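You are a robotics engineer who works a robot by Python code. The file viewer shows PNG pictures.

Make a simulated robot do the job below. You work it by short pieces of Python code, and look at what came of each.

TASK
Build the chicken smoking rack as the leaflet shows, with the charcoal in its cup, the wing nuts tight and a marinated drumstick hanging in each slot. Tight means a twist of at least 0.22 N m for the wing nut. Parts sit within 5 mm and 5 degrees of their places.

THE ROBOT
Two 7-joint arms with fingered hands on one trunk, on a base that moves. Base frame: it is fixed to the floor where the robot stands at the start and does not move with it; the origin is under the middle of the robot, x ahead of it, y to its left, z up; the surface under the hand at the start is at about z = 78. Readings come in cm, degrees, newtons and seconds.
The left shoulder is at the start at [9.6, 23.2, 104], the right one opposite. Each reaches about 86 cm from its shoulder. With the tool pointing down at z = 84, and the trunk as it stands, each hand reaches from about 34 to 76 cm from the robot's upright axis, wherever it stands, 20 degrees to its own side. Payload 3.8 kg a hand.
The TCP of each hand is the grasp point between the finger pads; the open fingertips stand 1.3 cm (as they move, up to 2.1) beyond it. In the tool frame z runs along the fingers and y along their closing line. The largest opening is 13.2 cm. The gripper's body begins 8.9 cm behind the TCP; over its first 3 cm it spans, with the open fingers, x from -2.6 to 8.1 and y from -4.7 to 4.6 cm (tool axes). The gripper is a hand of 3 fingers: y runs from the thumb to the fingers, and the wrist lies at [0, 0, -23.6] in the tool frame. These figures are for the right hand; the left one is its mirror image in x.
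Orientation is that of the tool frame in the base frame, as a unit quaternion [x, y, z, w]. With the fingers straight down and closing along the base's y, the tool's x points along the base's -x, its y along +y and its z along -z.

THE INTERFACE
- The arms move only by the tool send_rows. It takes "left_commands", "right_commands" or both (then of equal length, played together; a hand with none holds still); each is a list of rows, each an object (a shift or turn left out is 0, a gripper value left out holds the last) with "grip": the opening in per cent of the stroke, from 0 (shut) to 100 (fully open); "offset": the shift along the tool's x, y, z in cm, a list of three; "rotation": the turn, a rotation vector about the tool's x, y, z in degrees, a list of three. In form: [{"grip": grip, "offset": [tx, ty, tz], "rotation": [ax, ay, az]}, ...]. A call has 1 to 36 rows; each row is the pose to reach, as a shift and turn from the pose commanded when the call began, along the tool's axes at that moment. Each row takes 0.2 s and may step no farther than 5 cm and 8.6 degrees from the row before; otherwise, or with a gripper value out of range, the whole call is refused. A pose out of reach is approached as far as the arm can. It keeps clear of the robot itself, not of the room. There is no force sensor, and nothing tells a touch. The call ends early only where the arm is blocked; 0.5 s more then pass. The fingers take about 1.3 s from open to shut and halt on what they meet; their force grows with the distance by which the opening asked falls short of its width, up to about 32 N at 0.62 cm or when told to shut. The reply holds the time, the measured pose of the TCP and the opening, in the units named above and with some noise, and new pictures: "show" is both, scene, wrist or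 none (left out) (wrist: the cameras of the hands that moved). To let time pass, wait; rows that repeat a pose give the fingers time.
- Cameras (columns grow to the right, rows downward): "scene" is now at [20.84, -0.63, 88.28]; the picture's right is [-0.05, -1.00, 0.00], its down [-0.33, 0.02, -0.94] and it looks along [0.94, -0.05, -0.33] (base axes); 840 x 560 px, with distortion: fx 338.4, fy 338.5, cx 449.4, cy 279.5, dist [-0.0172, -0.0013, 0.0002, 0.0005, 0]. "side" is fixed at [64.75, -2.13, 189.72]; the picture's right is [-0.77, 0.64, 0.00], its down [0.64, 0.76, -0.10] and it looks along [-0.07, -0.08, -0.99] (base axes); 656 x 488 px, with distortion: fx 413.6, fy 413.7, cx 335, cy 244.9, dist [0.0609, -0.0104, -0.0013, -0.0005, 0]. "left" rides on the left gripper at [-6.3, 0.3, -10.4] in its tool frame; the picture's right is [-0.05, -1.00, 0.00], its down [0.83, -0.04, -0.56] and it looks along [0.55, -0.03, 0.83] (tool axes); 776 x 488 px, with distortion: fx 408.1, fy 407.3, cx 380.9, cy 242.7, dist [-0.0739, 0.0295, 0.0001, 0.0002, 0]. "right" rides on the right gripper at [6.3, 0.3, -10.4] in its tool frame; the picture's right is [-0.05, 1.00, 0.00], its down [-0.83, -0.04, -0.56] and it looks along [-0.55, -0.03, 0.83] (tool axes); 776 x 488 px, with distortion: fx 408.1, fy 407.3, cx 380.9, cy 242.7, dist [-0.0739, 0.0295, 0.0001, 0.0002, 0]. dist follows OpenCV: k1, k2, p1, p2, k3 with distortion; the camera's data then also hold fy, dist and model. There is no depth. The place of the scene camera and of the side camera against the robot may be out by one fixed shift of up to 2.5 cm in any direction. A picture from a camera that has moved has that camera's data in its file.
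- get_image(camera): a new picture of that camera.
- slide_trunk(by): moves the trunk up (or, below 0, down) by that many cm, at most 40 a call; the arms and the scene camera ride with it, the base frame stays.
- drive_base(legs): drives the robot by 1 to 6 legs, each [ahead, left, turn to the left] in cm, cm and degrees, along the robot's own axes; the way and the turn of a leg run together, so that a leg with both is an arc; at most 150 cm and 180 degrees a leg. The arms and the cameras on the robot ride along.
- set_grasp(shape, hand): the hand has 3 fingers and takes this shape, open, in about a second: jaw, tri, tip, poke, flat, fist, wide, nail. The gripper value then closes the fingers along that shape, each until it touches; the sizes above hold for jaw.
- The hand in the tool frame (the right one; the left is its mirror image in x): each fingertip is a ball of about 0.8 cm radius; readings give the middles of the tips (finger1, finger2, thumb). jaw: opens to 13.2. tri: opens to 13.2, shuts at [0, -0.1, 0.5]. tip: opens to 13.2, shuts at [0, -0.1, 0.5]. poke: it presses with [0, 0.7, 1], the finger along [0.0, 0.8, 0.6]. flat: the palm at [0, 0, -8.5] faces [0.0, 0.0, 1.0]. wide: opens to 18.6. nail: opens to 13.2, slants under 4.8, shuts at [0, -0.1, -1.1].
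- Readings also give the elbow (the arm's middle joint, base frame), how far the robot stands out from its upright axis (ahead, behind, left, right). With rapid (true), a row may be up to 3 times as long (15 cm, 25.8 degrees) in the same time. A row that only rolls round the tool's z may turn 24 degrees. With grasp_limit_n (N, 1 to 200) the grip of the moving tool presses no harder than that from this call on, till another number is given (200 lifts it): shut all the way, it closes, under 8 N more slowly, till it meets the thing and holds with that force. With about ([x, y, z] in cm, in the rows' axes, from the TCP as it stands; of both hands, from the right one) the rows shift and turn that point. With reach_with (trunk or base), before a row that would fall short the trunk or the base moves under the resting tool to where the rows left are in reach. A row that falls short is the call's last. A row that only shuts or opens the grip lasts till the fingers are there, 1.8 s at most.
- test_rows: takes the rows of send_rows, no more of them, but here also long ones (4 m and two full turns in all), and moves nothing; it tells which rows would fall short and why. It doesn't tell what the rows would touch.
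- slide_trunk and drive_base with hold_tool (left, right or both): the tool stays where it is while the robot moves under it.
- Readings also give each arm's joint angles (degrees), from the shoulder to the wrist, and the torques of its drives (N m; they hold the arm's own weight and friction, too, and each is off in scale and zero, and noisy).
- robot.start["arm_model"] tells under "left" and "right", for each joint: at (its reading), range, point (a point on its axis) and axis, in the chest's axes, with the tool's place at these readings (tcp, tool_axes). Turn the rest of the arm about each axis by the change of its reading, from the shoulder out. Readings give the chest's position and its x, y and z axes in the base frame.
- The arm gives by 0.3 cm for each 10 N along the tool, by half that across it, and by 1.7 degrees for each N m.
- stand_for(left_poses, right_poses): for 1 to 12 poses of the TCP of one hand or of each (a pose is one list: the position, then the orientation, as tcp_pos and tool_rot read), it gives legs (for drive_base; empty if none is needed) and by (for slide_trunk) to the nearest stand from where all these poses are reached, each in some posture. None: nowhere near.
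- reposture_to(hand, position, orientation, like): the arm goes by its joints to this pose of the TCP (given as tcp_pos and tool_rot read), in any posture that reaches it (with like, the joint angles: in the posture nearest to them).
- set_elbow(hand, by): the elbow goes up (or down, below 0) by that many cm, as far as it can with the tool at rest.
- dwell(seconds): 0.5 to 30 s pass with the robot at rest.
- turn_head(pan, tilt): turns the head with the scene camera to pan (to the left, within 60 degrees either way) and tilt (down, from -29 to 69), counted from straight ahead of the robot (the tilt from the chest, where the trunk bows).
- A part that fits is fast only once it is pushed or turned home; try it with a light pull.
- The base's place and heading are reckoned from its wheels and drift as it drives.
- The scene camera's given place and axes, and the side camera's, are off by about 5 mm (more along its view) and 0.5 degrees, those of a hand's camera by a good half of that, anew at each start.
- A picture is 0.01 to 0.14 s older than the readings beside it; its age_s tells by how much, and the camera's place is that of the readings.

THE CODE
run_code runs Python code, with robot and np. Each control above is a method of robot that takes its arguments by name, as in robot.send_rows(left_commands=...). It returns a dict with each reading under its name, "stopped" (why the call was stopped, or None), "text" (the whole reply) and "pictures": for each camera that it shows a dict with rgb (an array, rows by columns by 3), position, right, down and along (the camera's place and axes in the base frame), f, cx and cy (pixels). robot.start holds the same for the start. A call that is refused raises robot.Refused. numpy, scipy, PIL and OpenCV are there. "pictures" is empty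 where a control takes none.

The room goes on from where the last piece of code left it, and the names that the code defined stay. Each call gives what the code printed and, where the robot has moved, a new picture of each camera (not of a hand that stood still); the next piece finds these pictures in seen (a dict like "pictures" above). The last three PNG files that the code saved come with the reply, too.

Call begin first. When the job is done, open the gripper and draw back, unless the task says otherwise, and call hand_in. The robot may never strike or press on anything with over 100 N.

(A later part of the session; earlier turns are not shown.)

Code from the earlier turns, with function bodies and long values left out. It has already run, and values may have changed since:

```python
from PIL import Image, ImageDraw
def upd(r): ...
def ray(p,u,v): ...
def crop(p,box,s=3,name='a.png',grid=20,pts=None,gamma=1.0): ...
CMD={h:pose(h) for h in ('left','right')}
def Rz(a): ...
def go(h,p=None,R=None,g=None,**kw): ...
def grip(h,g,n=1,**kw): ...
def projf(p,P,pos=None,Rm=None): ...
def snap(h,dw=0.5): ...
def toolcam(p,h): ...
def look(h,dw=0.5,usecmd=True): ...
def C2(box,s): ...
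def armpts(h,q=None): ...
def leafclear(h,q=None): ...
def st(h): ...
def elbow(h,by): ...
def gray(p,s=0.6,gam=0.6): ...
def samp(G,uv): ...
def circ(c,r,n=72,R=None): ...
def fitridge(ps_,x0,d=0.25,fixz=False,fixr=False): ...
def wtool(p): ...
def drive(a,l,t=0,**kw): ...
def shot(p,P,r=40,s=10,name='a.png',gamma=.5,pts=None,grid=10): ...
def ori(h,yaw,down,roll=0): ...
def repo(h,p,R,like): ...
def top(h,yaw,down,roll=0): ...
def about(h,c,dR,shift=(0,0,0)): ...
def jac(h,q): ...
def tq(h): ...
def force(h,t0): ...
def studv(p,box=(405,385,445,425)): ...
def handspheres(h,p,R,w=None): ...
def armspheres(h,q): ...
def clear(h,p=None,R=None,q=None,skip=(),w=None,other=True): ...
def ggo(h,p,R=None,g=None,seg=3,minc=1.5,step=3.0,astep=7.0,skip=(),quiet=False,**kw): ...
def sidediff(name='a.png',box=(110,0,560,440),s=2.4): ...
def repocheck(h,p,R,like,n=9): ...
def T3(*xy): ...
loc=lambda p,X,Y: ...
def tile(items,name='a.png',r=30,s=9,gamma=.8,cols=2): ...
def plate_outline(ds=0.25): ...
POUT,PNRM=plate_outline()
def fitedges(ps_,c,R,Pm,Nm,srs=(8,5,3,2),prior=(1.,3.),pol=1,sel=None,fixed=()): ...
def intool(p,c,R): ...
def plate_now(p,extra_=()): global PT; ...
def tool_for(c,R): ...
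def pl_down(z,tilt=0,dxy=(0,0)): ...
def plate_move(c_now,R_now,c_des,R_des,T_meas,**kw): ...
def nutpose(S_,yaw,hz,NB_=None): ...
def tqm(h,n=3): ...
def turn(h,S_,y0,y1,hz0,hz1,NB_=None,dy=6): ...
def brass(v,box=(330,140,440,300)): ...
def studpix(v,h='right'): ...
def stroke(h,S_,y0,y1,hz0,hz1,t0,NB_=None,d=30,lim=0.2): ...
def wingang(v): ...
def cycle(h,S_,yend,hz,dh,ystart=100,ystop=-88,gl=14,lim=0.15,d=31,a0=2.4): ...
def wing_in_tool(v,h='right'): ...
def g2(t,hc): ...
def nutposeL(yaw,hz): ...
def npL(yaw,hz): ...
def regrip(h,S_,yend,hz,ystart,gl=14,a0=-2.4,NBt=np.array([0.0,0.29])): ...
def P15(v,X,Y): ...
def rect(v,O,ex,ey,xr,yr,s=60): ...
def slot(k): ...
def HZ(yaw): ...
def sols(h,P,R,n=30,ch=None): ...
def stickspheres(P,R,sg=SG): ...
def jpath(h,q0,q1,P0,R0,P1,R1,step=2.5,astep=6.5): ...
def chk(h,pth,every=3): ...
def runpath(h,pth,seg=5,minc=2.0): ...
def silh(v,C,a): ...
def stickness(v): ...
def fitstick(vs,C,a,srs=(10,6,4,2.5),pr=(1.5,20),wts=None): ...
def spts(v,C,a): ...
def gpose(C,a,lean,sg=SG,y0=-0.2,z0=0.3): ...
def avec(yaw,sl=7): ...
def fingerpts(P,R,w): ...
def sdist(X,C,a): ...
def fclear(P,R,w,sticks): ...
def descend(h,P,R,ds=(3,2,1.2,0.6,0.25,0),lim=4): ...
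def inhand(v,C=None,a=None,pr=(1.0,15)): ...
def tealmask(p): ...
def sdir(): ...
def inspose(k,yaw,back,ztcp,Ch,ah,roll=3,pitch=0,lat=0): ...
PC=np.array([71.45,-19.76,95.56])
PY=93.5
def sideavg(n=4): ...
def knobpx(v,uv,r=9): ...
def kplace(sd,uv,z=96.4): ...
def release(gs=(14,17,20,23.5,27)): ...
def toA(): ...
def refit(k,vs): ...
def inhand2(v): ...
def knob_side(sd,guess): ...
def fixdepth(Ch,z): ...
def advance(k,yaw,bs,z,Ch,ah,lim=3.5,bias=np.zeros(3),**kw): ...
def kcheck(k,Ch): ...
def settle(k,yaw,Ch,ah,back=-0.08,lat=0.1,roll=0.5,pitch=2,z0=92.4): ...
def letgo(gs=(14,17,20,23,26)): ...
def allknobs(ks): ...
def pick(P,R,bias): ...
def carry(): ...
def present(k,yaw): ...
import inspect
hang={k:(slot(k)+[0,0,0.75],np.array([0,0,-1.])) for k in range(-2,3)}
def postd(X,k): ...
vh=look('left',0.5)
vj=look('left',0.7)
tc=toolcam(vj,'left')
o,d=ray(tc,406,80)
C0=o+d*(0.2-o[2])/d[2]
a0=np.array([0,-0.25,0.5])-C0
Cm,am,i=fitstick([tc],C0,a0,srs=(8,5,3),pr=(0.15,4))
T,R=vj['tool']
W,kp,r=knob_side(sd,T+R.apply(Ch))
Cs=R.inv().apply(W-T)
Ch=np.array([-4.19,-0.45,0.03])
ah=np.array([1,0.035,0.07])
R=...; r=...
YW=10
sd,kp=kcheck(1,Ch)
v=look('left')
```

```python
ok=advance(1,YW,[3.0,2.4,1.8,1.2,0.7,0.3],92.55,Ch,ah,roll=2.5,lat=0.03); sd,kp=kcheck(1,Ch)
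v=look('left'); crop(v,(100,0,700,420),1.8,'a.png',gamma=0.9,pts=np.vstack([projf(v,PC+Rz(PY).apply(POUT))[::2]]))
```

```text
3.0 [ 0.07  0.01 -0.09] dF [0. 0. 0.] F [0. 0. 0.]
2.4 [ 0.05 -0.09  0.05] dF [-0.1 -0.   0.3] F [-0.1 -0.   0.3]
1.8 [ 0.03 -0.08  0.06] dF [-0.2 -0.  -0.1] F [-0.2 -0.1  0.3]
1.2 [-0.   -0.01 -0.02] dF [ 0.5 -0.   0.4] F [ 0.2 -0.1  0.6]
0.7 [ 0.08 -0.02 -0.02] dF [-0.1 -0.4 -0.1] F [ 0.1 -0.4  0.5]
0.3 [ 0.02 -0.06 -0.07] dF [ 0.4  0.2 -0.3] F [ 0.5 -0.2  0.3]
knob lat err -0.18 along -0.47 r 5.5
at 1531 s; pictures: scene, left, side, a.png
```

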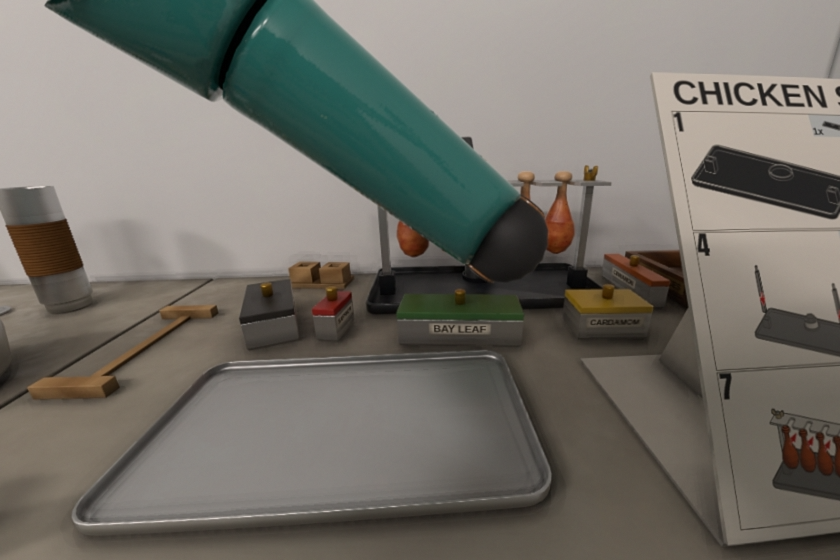

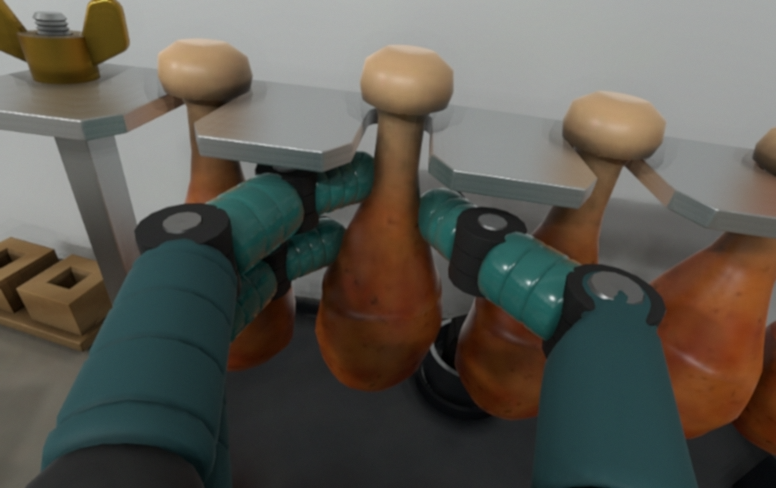

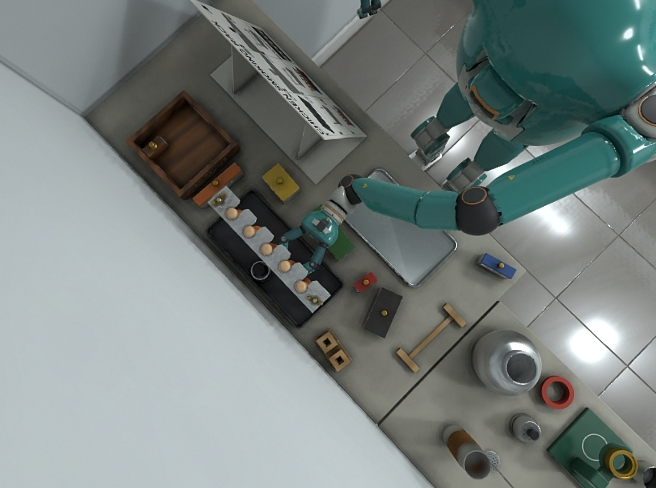

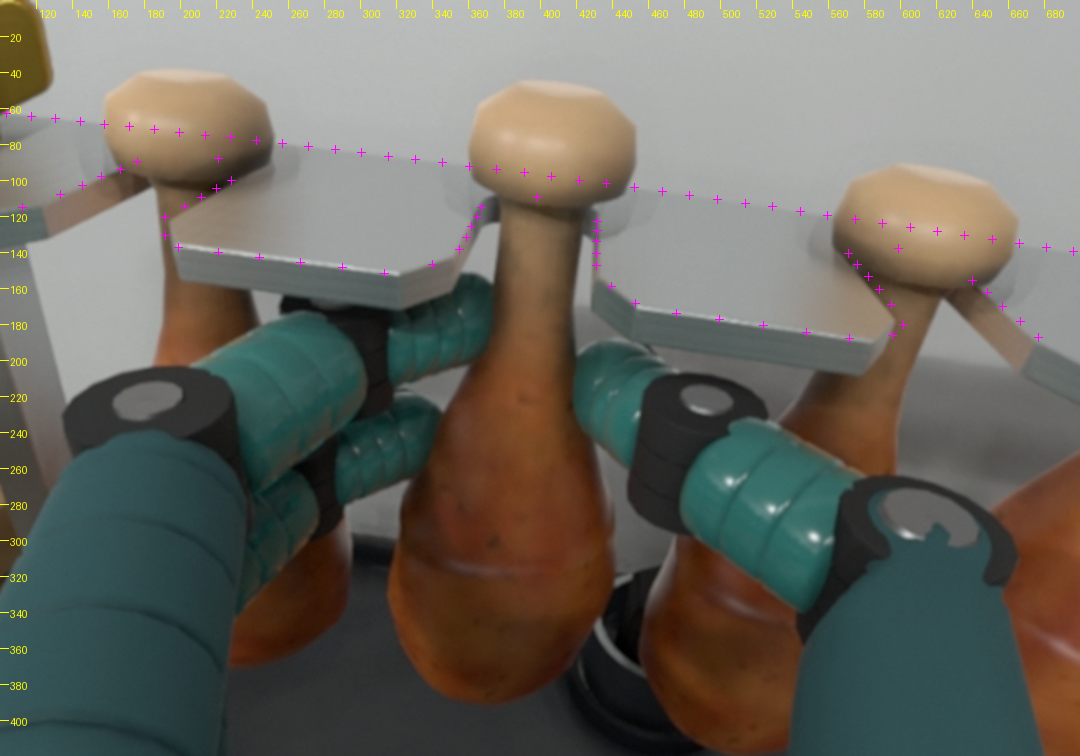

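```python
z=settle(1,YW,Ch,ah,pitch=2.5,z0=92.4,back=-0.13,lat=0.08,roll=2); sd,kp=kcheck(1,Ch)
v=look('left'); crop(v,(100,0,700,420),1.8,'a.png',gamma=0.9)
```

```text
[1531.5] left p=[ 70.97 -13.98  92.47] dev=[ 0.03 -0.19  0.07] drot=[-0.05 -0.05  0.02] w=1.97 q=[108.5, 13.6, -113.8, 62.7, 12.2, -78.3, -141.2] el=[35.77, 3.32, 110.54] lc=11.3  
92.3 [ 0.04 -0.04  0.01] [-0.6 -0.3  0.3]
92.2 [ 0.14 -0.03 -0.11] [-0.5  0.2  0.7]
92.1 [-0.01  0.02  0.16] [-1.3  0.1 -0.2]
92.0 [-0.01  0.02  0.24] [-1.5 -0.2 -2.9]
knob lat err -0.12 along -0.09 r 5.4
at 1539 s; pictures: scene, left, side, a.png
```

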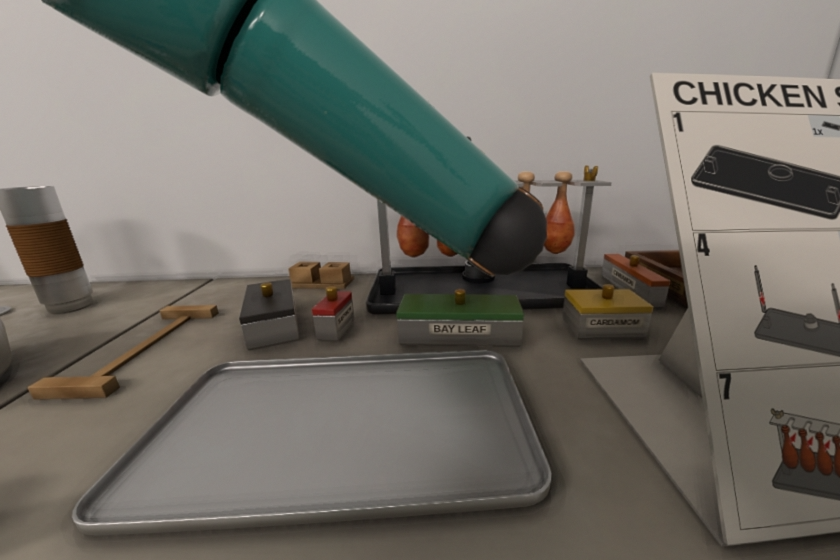

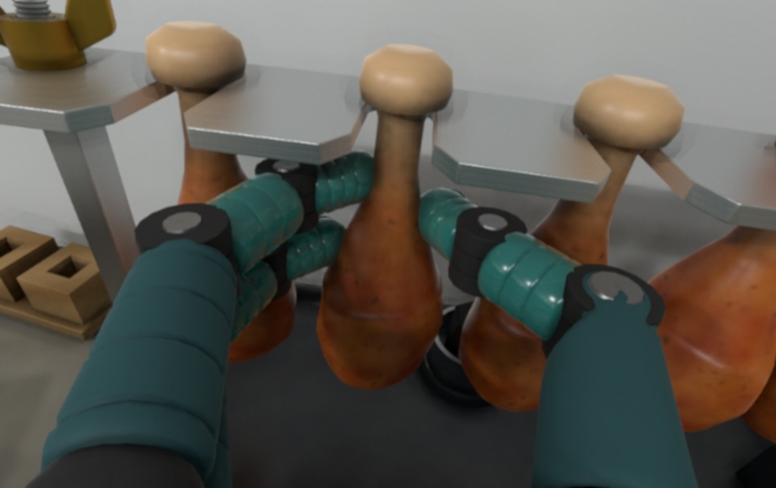

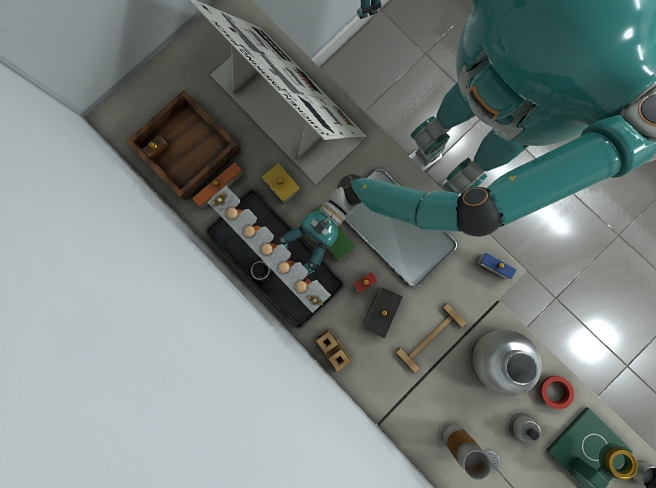

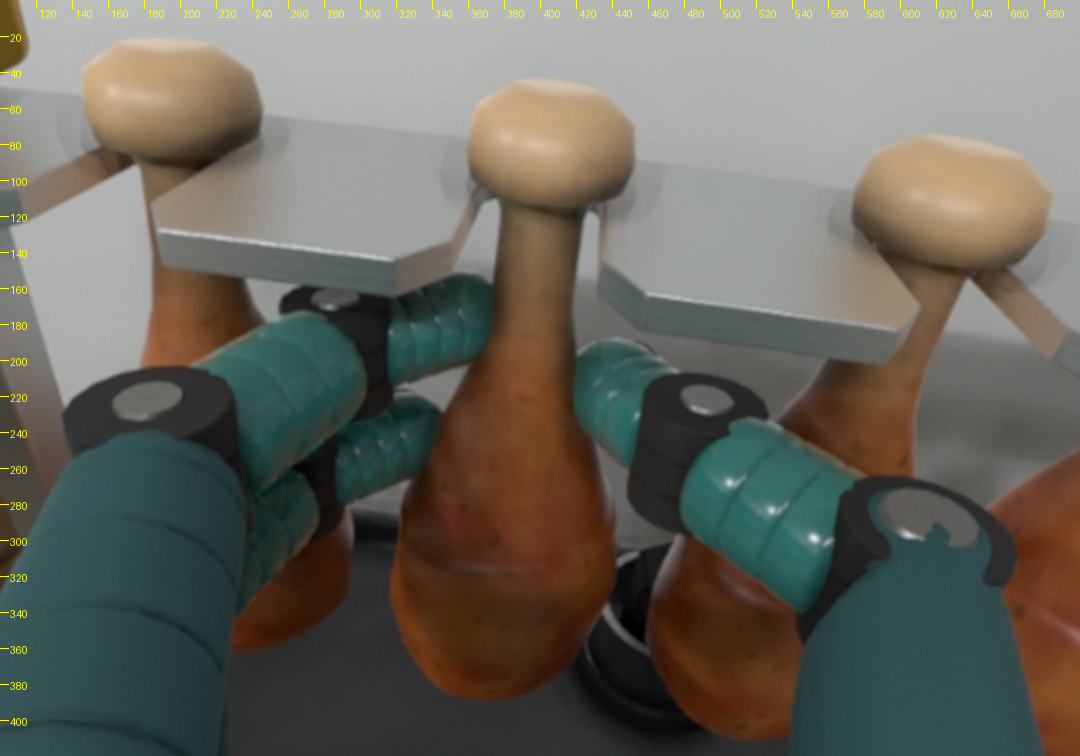

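```python
letgo((14,17,20,22,24)); sd=allknobs([-2,-1,0,1,2])
v=look('left',0.5); crop(v,(0,0,776,420),1.5,'a.png',gamma=0.9)
```

```text
[1541.3] left p=[ 70.93 -13.77  92.25] dev=[-0.01  0.02  0.13] drot=[-0.05 -0.05  0.02] w=3.17 q=[108.1, 13.5, -113.9, 62.4, 12.0, -78.3, -141.0] el=[35.69, 3.24, 110.0] lc=11.6  
[1543.7] left p=[ 64.07 -15.13  92.81] dev=[ 0.02 -0.12 -0.12] drot=[-0.23  0.1   0.02] w=3.15 q=[110.8, 15.7, -112.6, 79.8, 12.9, -92.5, -139.5] el=[35.89, 4.27, 111.84] lc=11.3  
slot -2 lat -0.18 along -0.08 r 5.3
slot -1 lat -0.12 along -0.03 r 5.4
slot 0 lat -0.14 along -0.14 r 5.5
slot 1 lat -0.15 along -0.09 r 5.5
slot 2 lat -0.04 along 0.02 r 5.5
at 1545 s; pictures: scene, left, side, a.png
```

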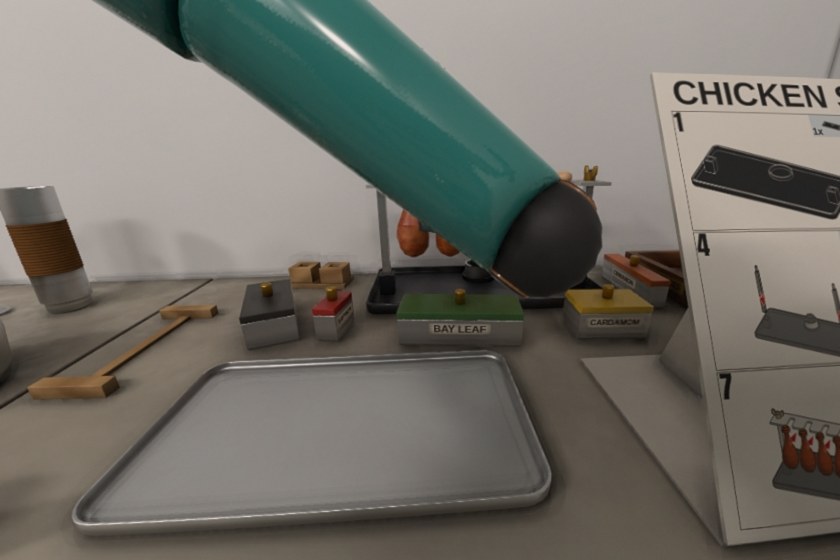

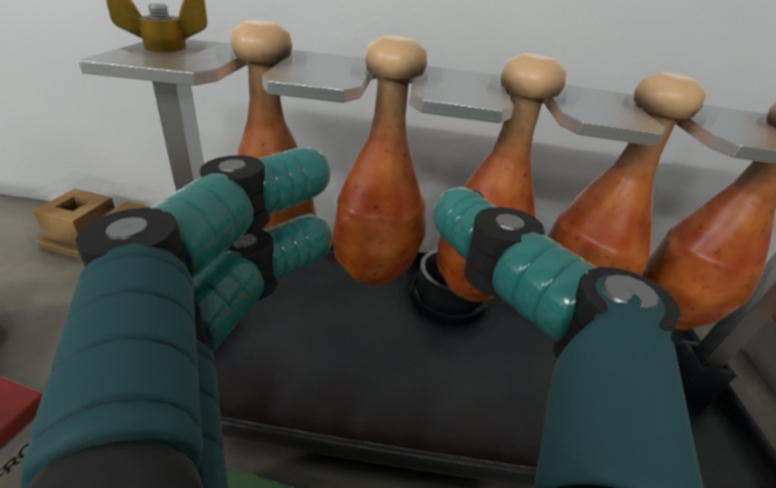

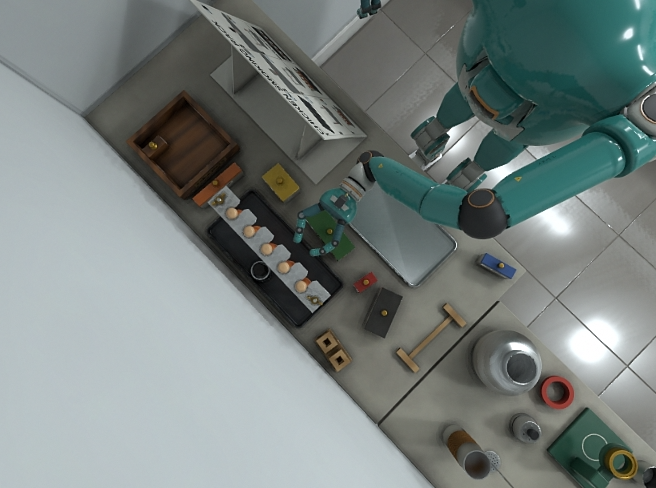

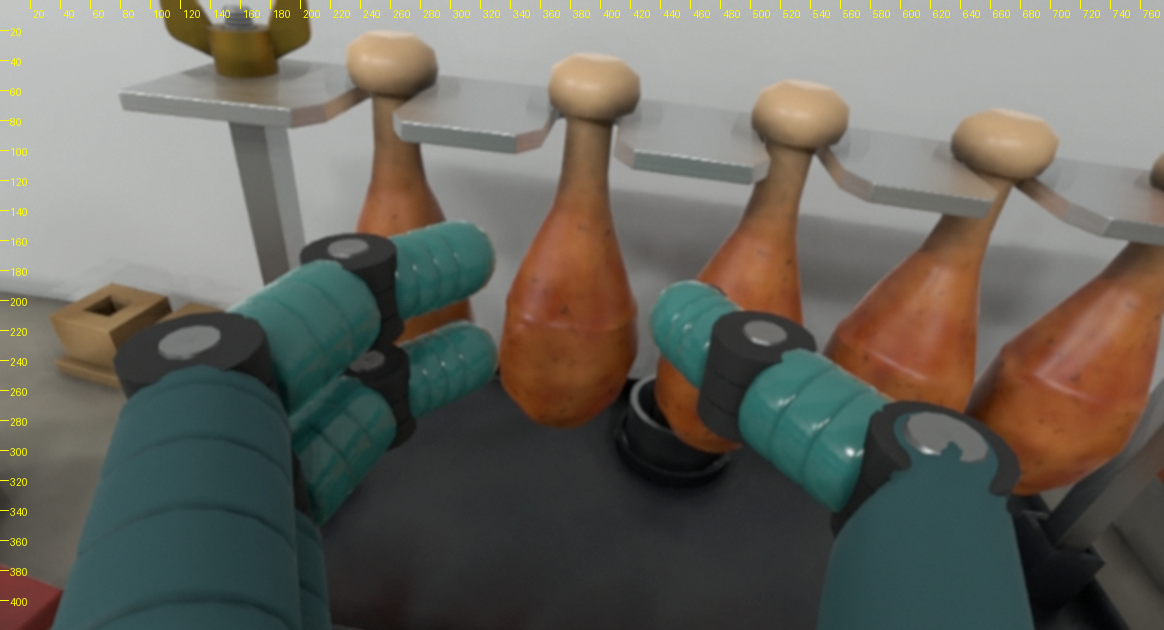

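```python
ggo('left',(59,-14,95),Rz(-4)*HZ(0),skip=('clutter',),minc=1.0,astep=5)
grip('left',100)
ggo('left',(58,-16,95.5),Rz(-15)*HZ(0),skip=('clutter',),minc=1.0,astep=5)
va=look('left',1.0)
ggo('left',(58,-7,96),Rz(-32)*HZ(0),skip=('clutter',),minc=1.0,astep=5)
vb=look('left',1.0)
pts=lambda v: np.vstack([spts(v,*hang[k]) for k in range(-2,3)])
crop(va,(150,20,700,330),2.2,'a.png',gamma=0.8,pts=pts(va))
crop(vb,(150,20,700,330),2.2,'b.png',gamma=0.8,pts=pts(vb))
```

```text
[1546.2] left p=[ 59.03 -13.94  94.91] dev=[ 0.03  0.06 -0.09] drot=[-0.16  0.01  0.11] w=3.15 q=[115.4, 25.5, -119.0, 102.8, 2.0, -95.1, -134.9] el=[36.68, 8.91, 115.78] lc=17.6  
     min clearance (4.1, 'plate')
[1547.5] left p=[ 59.12 -13.94  94.85] dev=[ 0.12  0.06 -0.15] drot=[-0.16  0.09  0.11] w=13.13 q=[115.3, 25.4, -119.0, 102.7, 2.0, -95.2, -134.9] el=[36.54, 8.82, 116.01] lc=17.6  
[1548.5] left p=[ 58.04 -16.09  95.51] dev=[ 0.04 -0.09  0.01] drot=[-0.08  0.01  0.13] w=13.14 q=[117.8, 27.6, -122.8, 106.4, -5.6, -88.3, -131.6] el=[36.4, 9.99, 117.84] lc=19.0  
     min clearance (6.1, 'plate')
[1551.3] left p=[57.8  -7.14 95.94] dev=[-0.2  -0.14 -0.06] drot=[-0.18 -0.03 -0.18] w=13.14 q=[113.2, 53.8, -126.7, 114.5, -39.6, -66.9, -125.3] el=[33.59, 24.57, 118.19] lc=31.3  
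     min clearance (3.9, 'plate')
at 1552 s; pictures: scene, left, side, a.png, b.png
```

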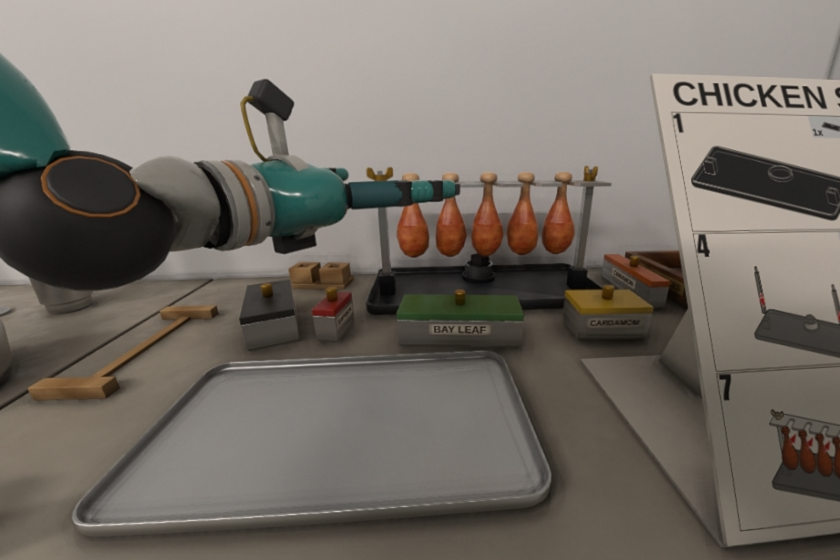

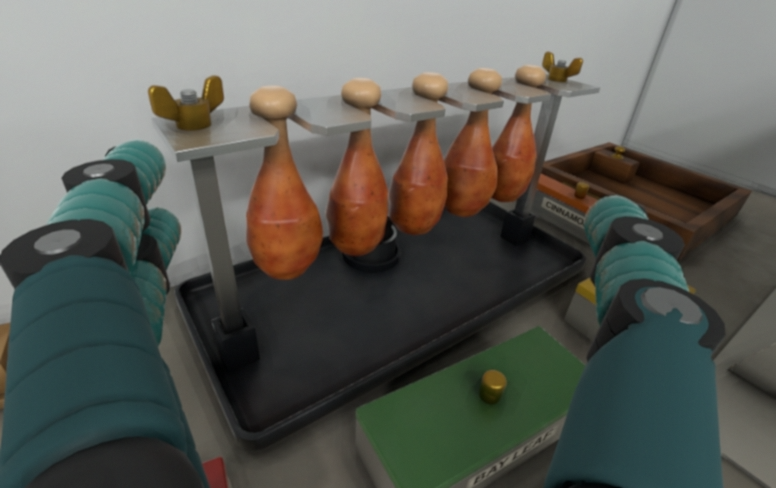

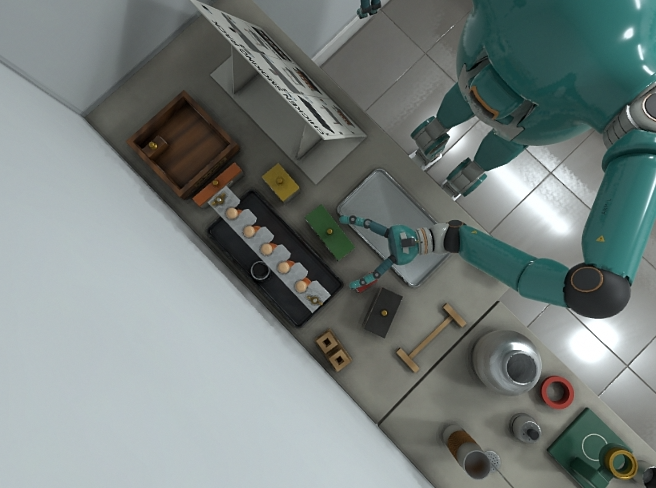

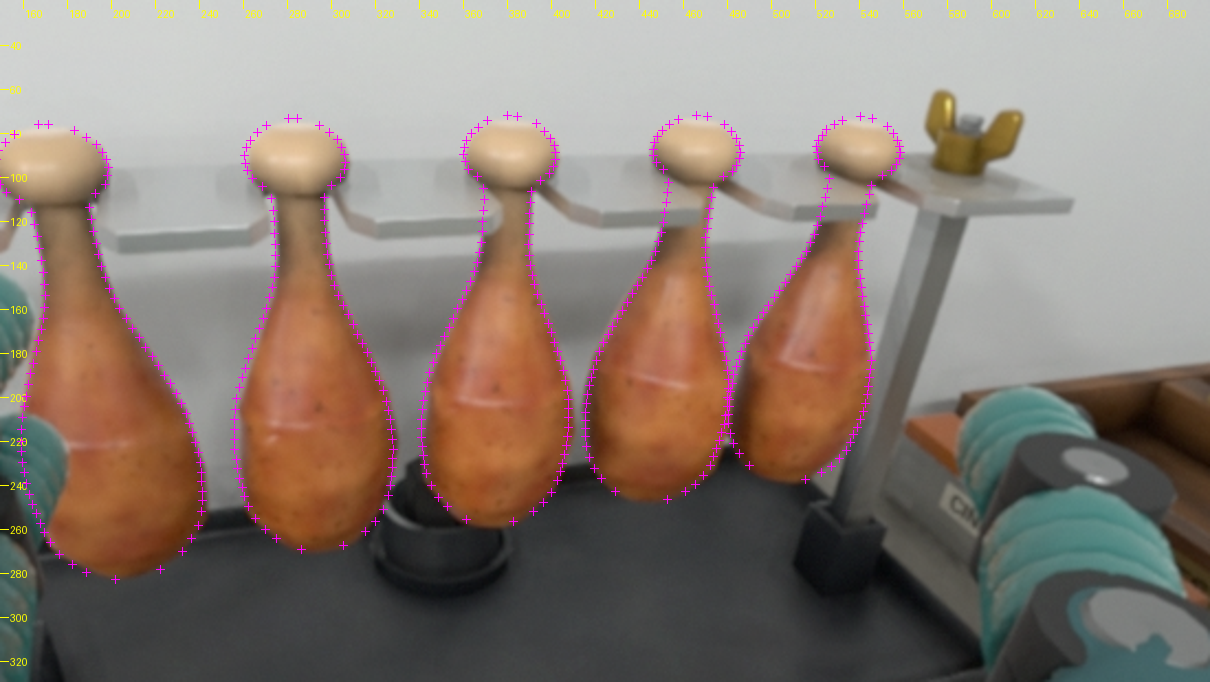

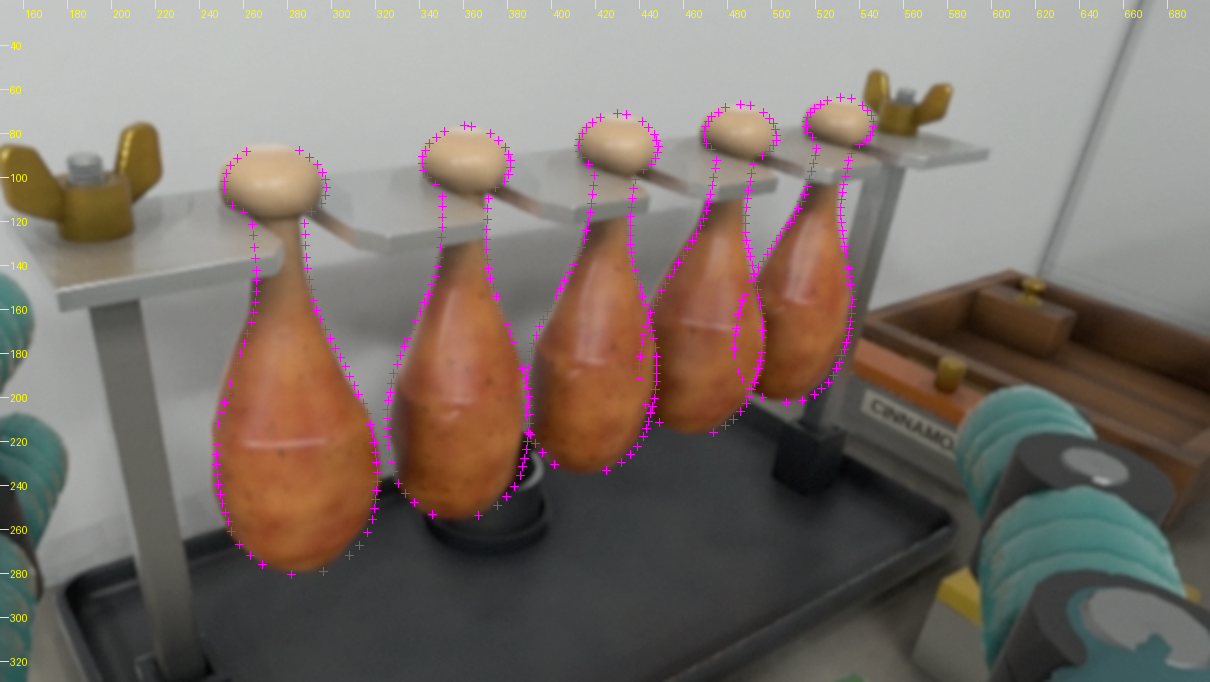

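```python
ggo('left',(52,6,100),Rz(-32)*HZ(0),skip=('clutter',),minc=1.0,astep=5)
print(clear('right')); grip('right',60)
upd(robot.dwell(seconds=5))
sd=allknobs([-2,-1,0,1,2])
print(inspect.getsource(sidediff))
r=robot.turn_head(pan=-25,tilt=10); upd(r); p=r['pictures']['scene']
Image.fromarray(p['rgb']).resize((1680,1120),Image.LANCZOS).save('b.png')
sidediff()
```

```text
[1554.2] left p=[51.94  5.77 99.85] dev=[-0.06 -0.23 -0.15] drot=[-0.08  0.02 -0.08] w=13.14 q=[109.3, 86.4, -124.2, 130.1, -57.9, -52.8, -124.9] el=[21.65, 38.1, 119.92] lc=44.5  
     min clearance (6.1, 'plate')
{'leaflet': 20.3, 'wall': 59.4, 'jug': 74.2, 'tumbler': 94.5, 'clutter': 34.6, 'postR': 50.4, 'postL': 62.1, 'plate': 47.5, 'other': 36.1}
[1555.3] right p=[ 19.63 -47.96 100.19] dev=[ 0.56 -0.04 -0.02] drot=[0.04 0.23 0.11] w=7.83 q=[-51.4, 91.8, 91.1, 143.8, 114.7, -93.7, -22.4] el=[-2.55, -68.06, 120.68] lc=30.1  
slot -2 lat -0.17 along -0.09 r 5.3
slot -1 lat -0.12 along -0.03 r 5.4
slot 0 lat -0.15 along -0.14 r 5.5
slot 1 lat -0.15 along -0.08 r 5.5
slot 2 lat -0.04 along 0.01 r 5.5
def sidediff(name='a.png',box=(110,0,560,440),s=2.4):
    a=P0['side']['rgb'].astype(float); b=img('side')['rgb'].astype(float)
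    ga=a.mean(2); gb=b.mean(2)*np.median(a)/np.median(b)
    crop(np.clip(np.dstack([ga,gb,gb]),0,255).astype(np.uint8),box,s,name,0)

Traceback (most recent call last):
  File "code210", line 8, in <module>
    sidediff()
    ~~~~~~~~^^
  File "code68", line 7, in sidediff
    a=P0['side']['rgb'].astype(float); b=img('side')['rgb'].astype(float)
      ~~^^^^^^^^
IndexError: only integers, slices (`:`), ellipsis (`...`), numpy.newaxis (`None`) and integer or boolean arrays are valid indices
at 1563 s; pictures: scene, right, left, side, b.png
```

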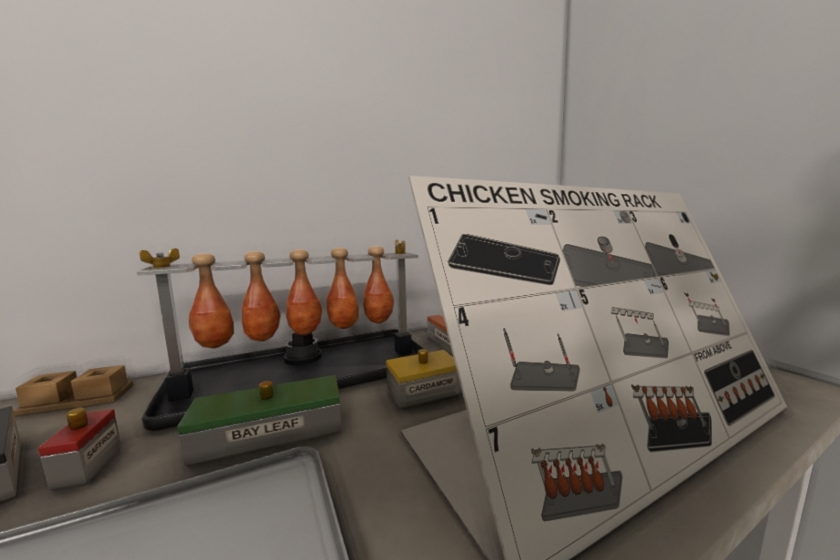

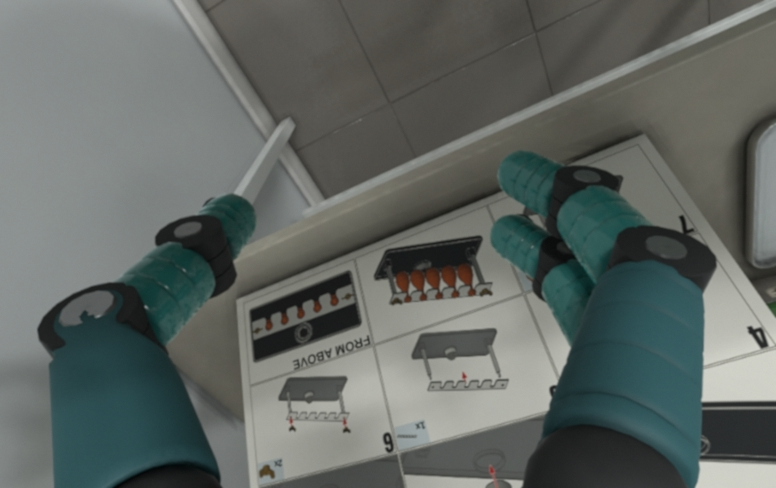

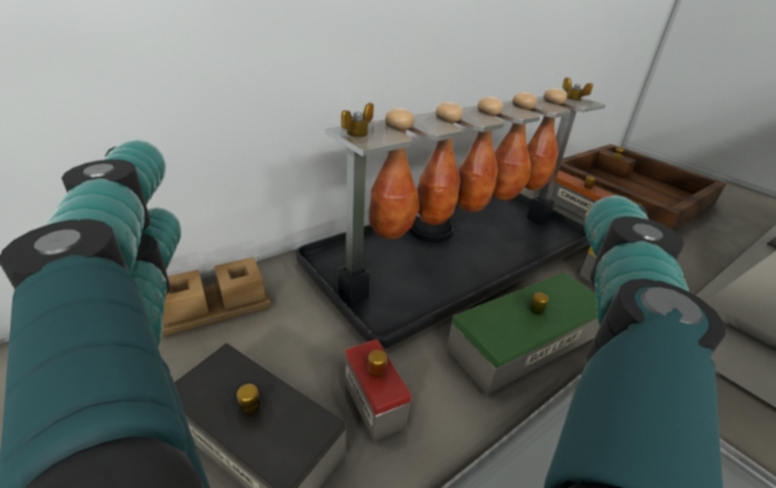

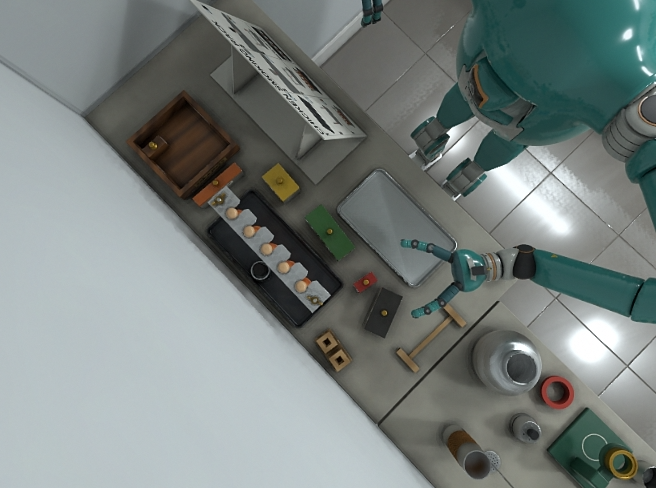

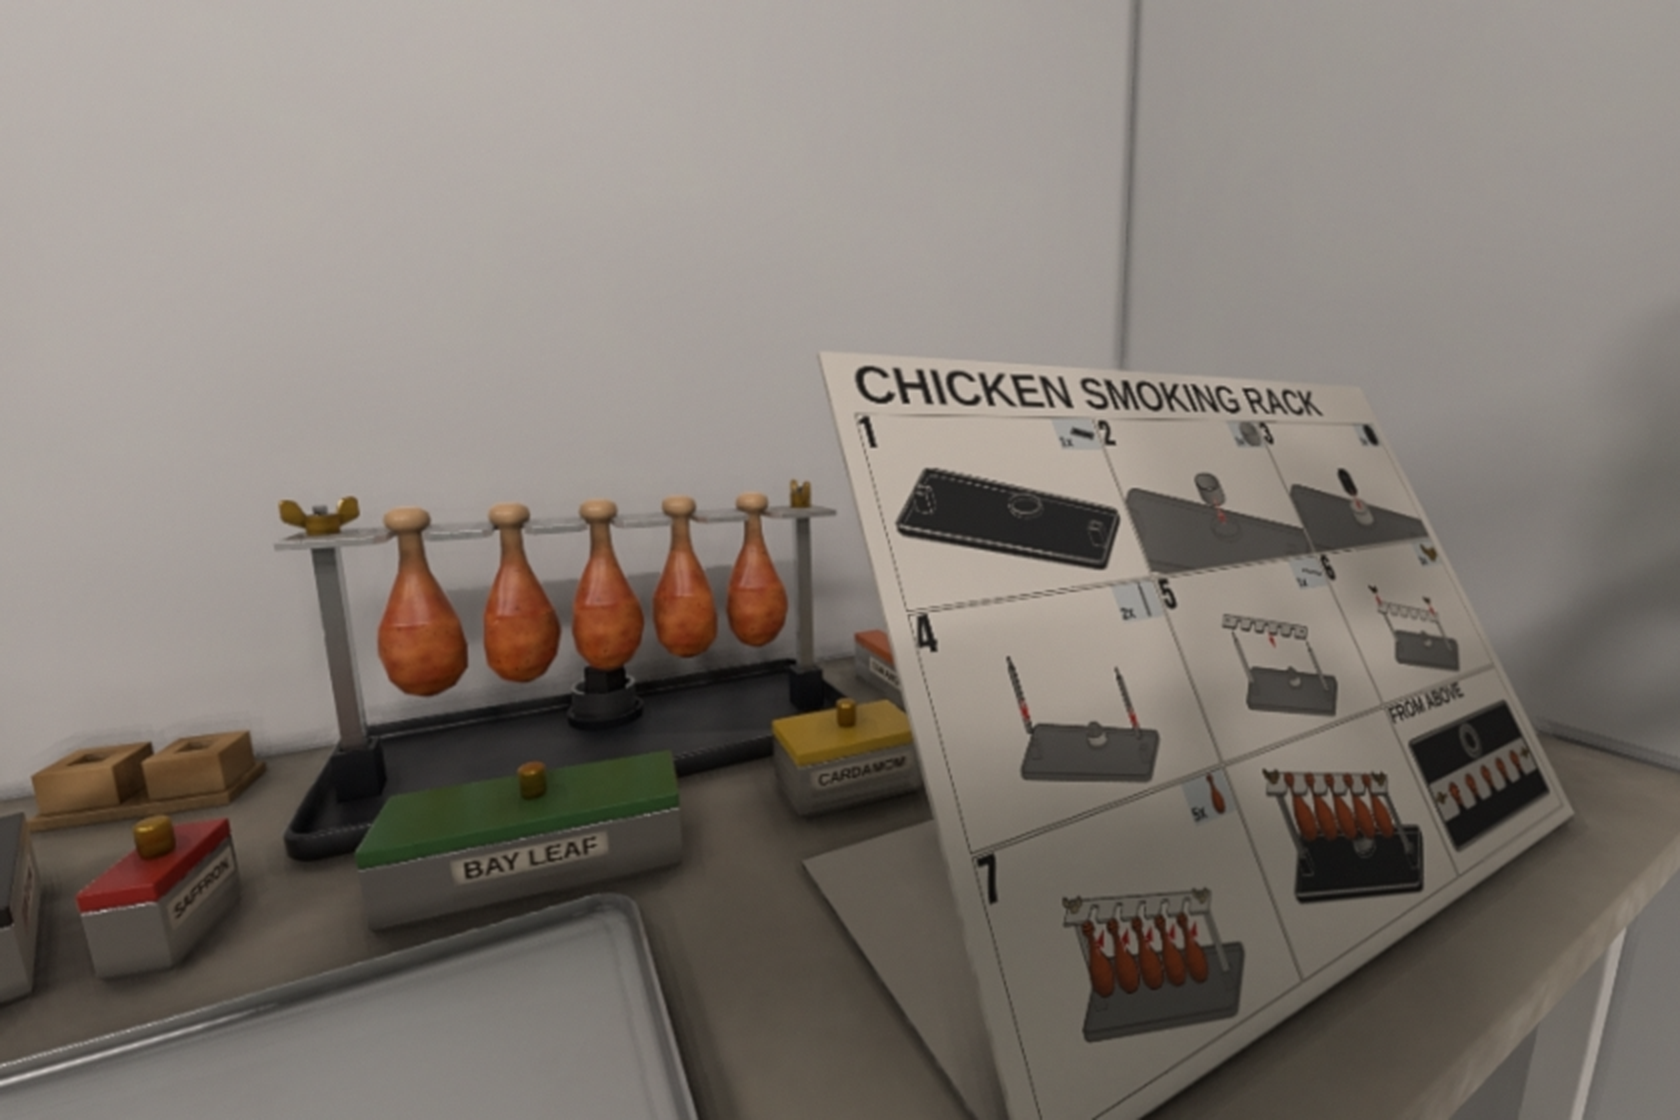

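```python
P0=robot.start['pictures']
sidediff('a.png',box=(110,0,656,488),s=2.2)
im=Image.fromarray(seen['right']['rgb']).crop((240,225,510,375)).rotate(180).resize((1350,750),Image.LANCZOS); im.save('b.png')
crop(sideavg(3),(195,170,355,335),6,'c.png',gamma=0.8)
```

```text
at 1564 s; pictures: scene, side, a.png, b.png, c.png
```

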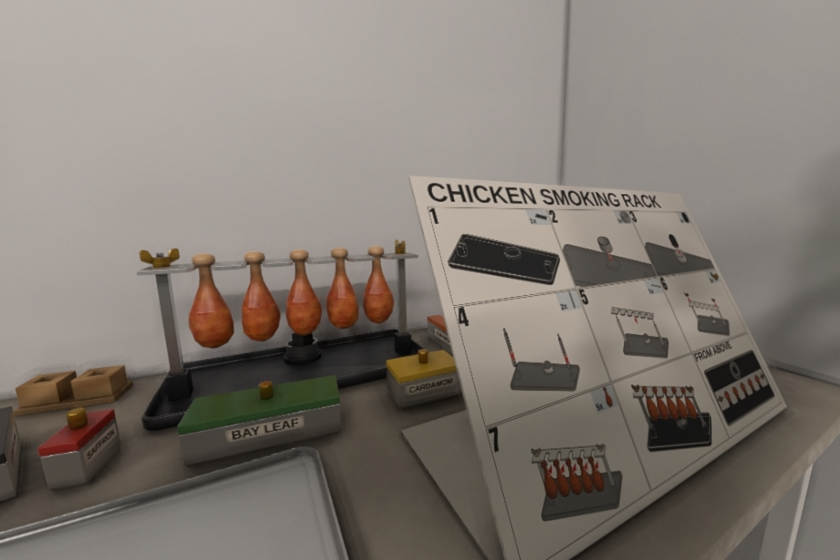

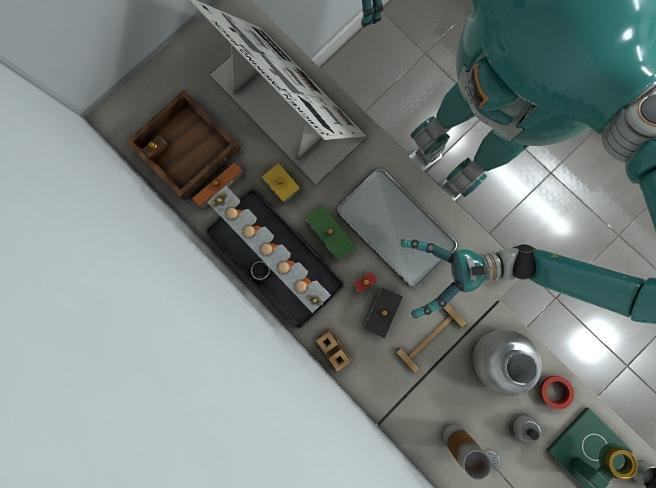

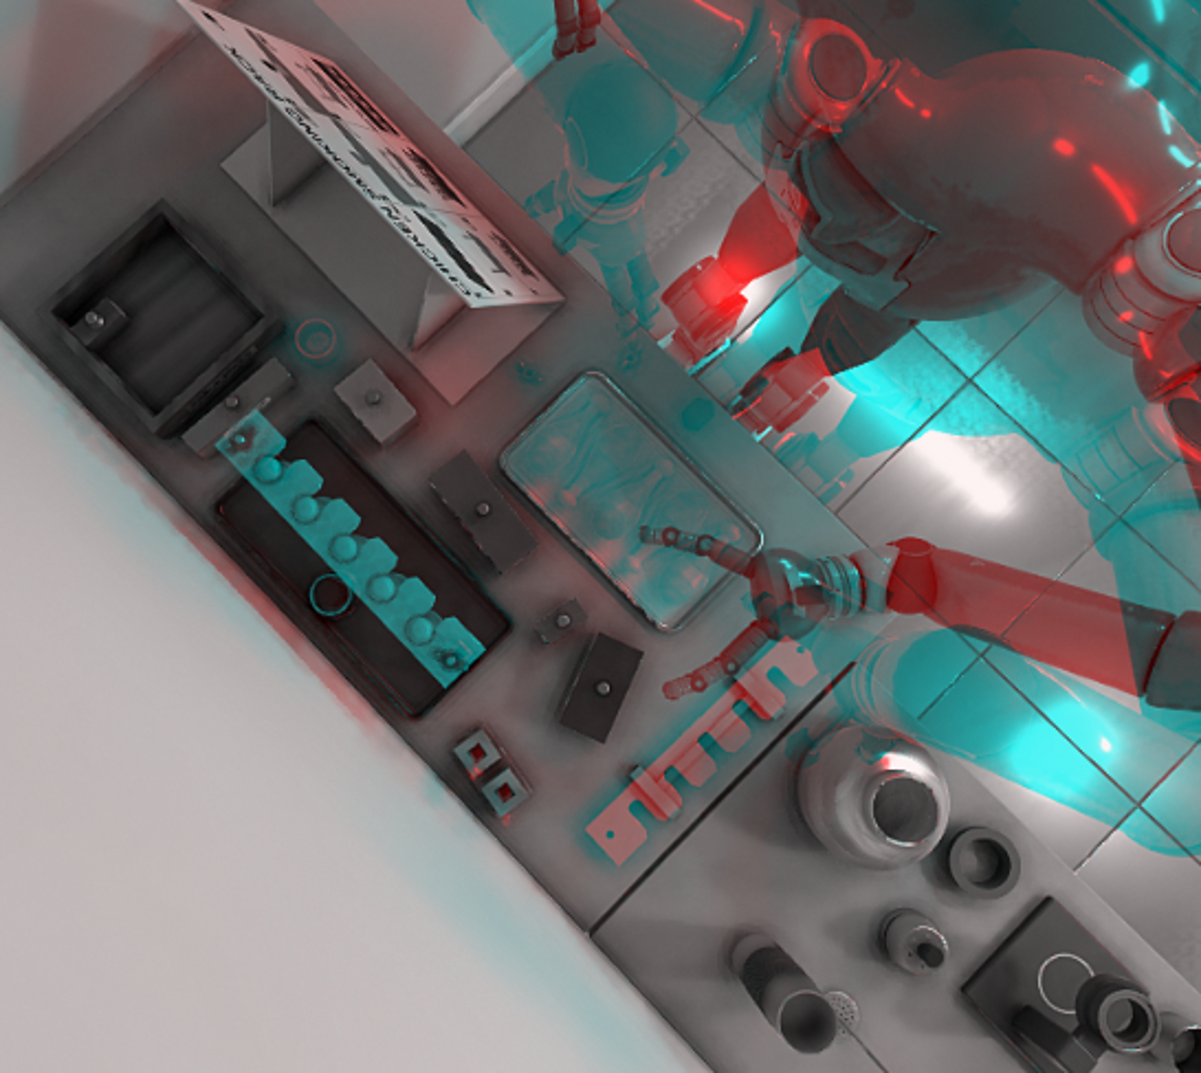

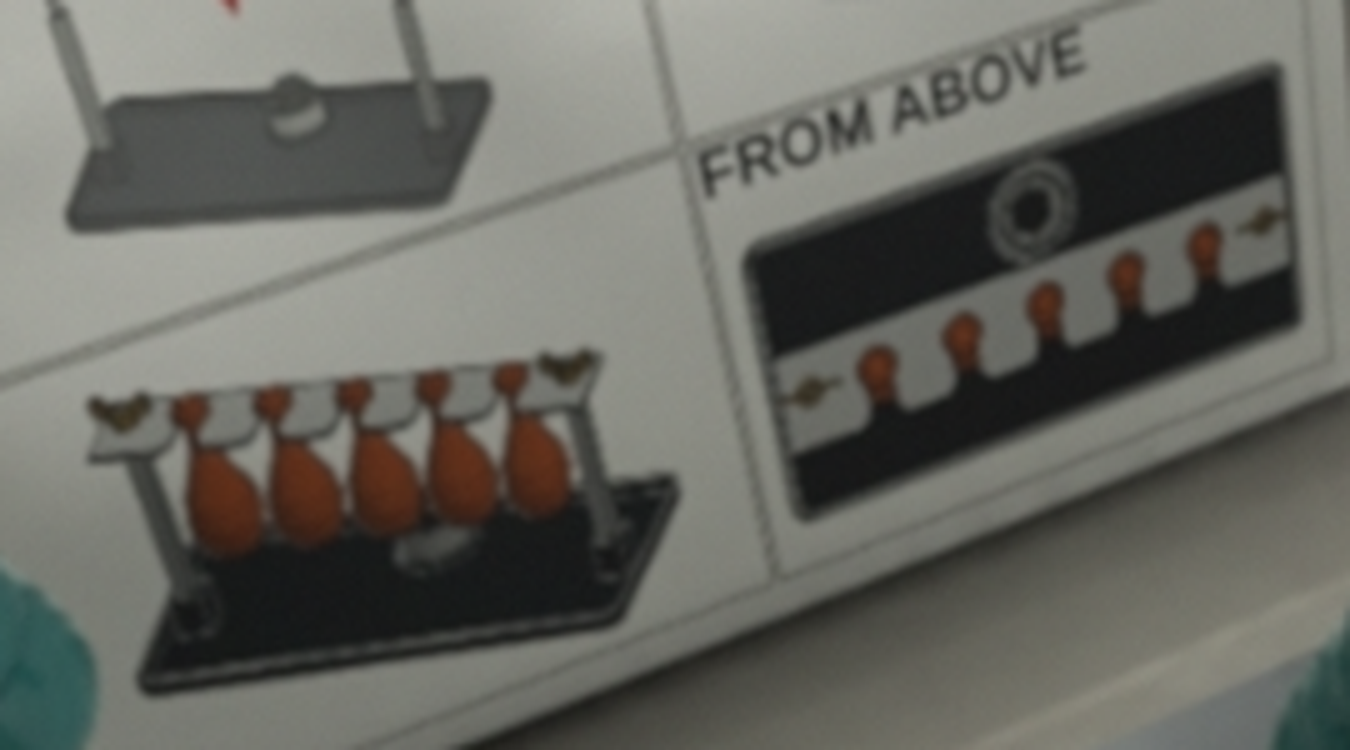

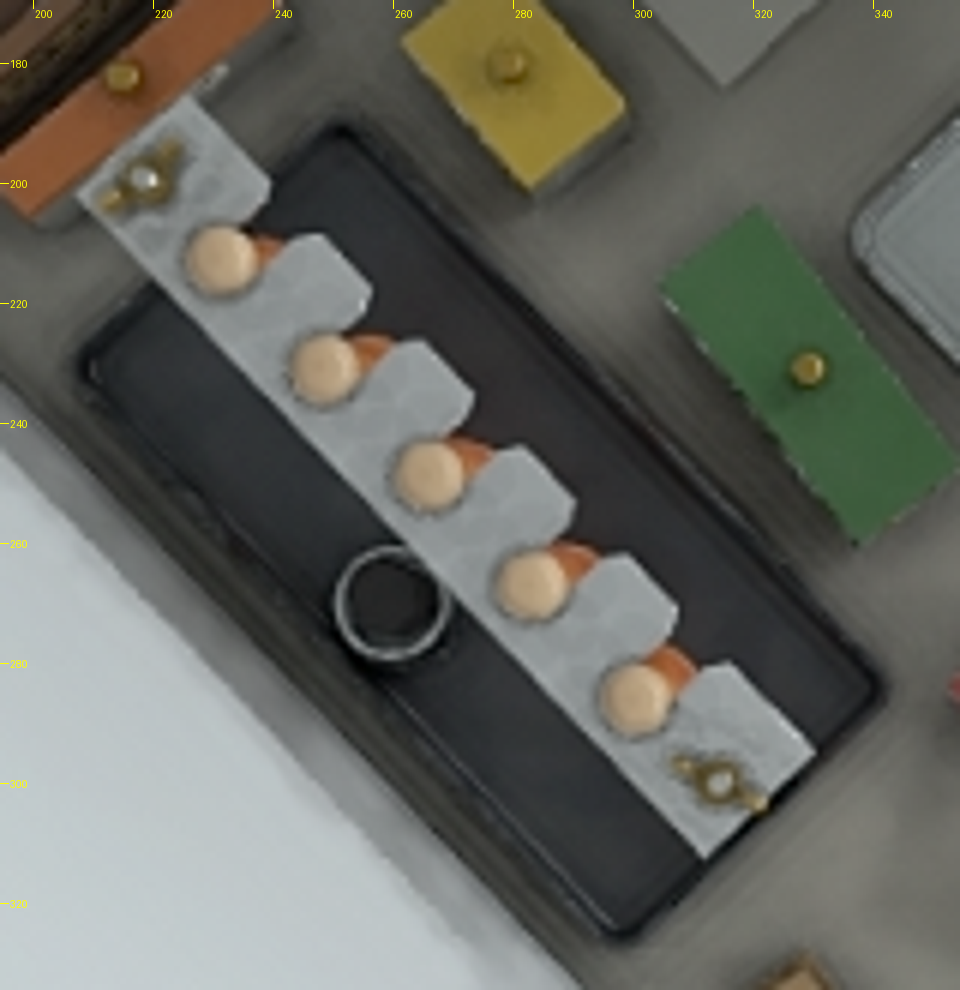

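Request:
hand_in()

```text
Handed in.
```

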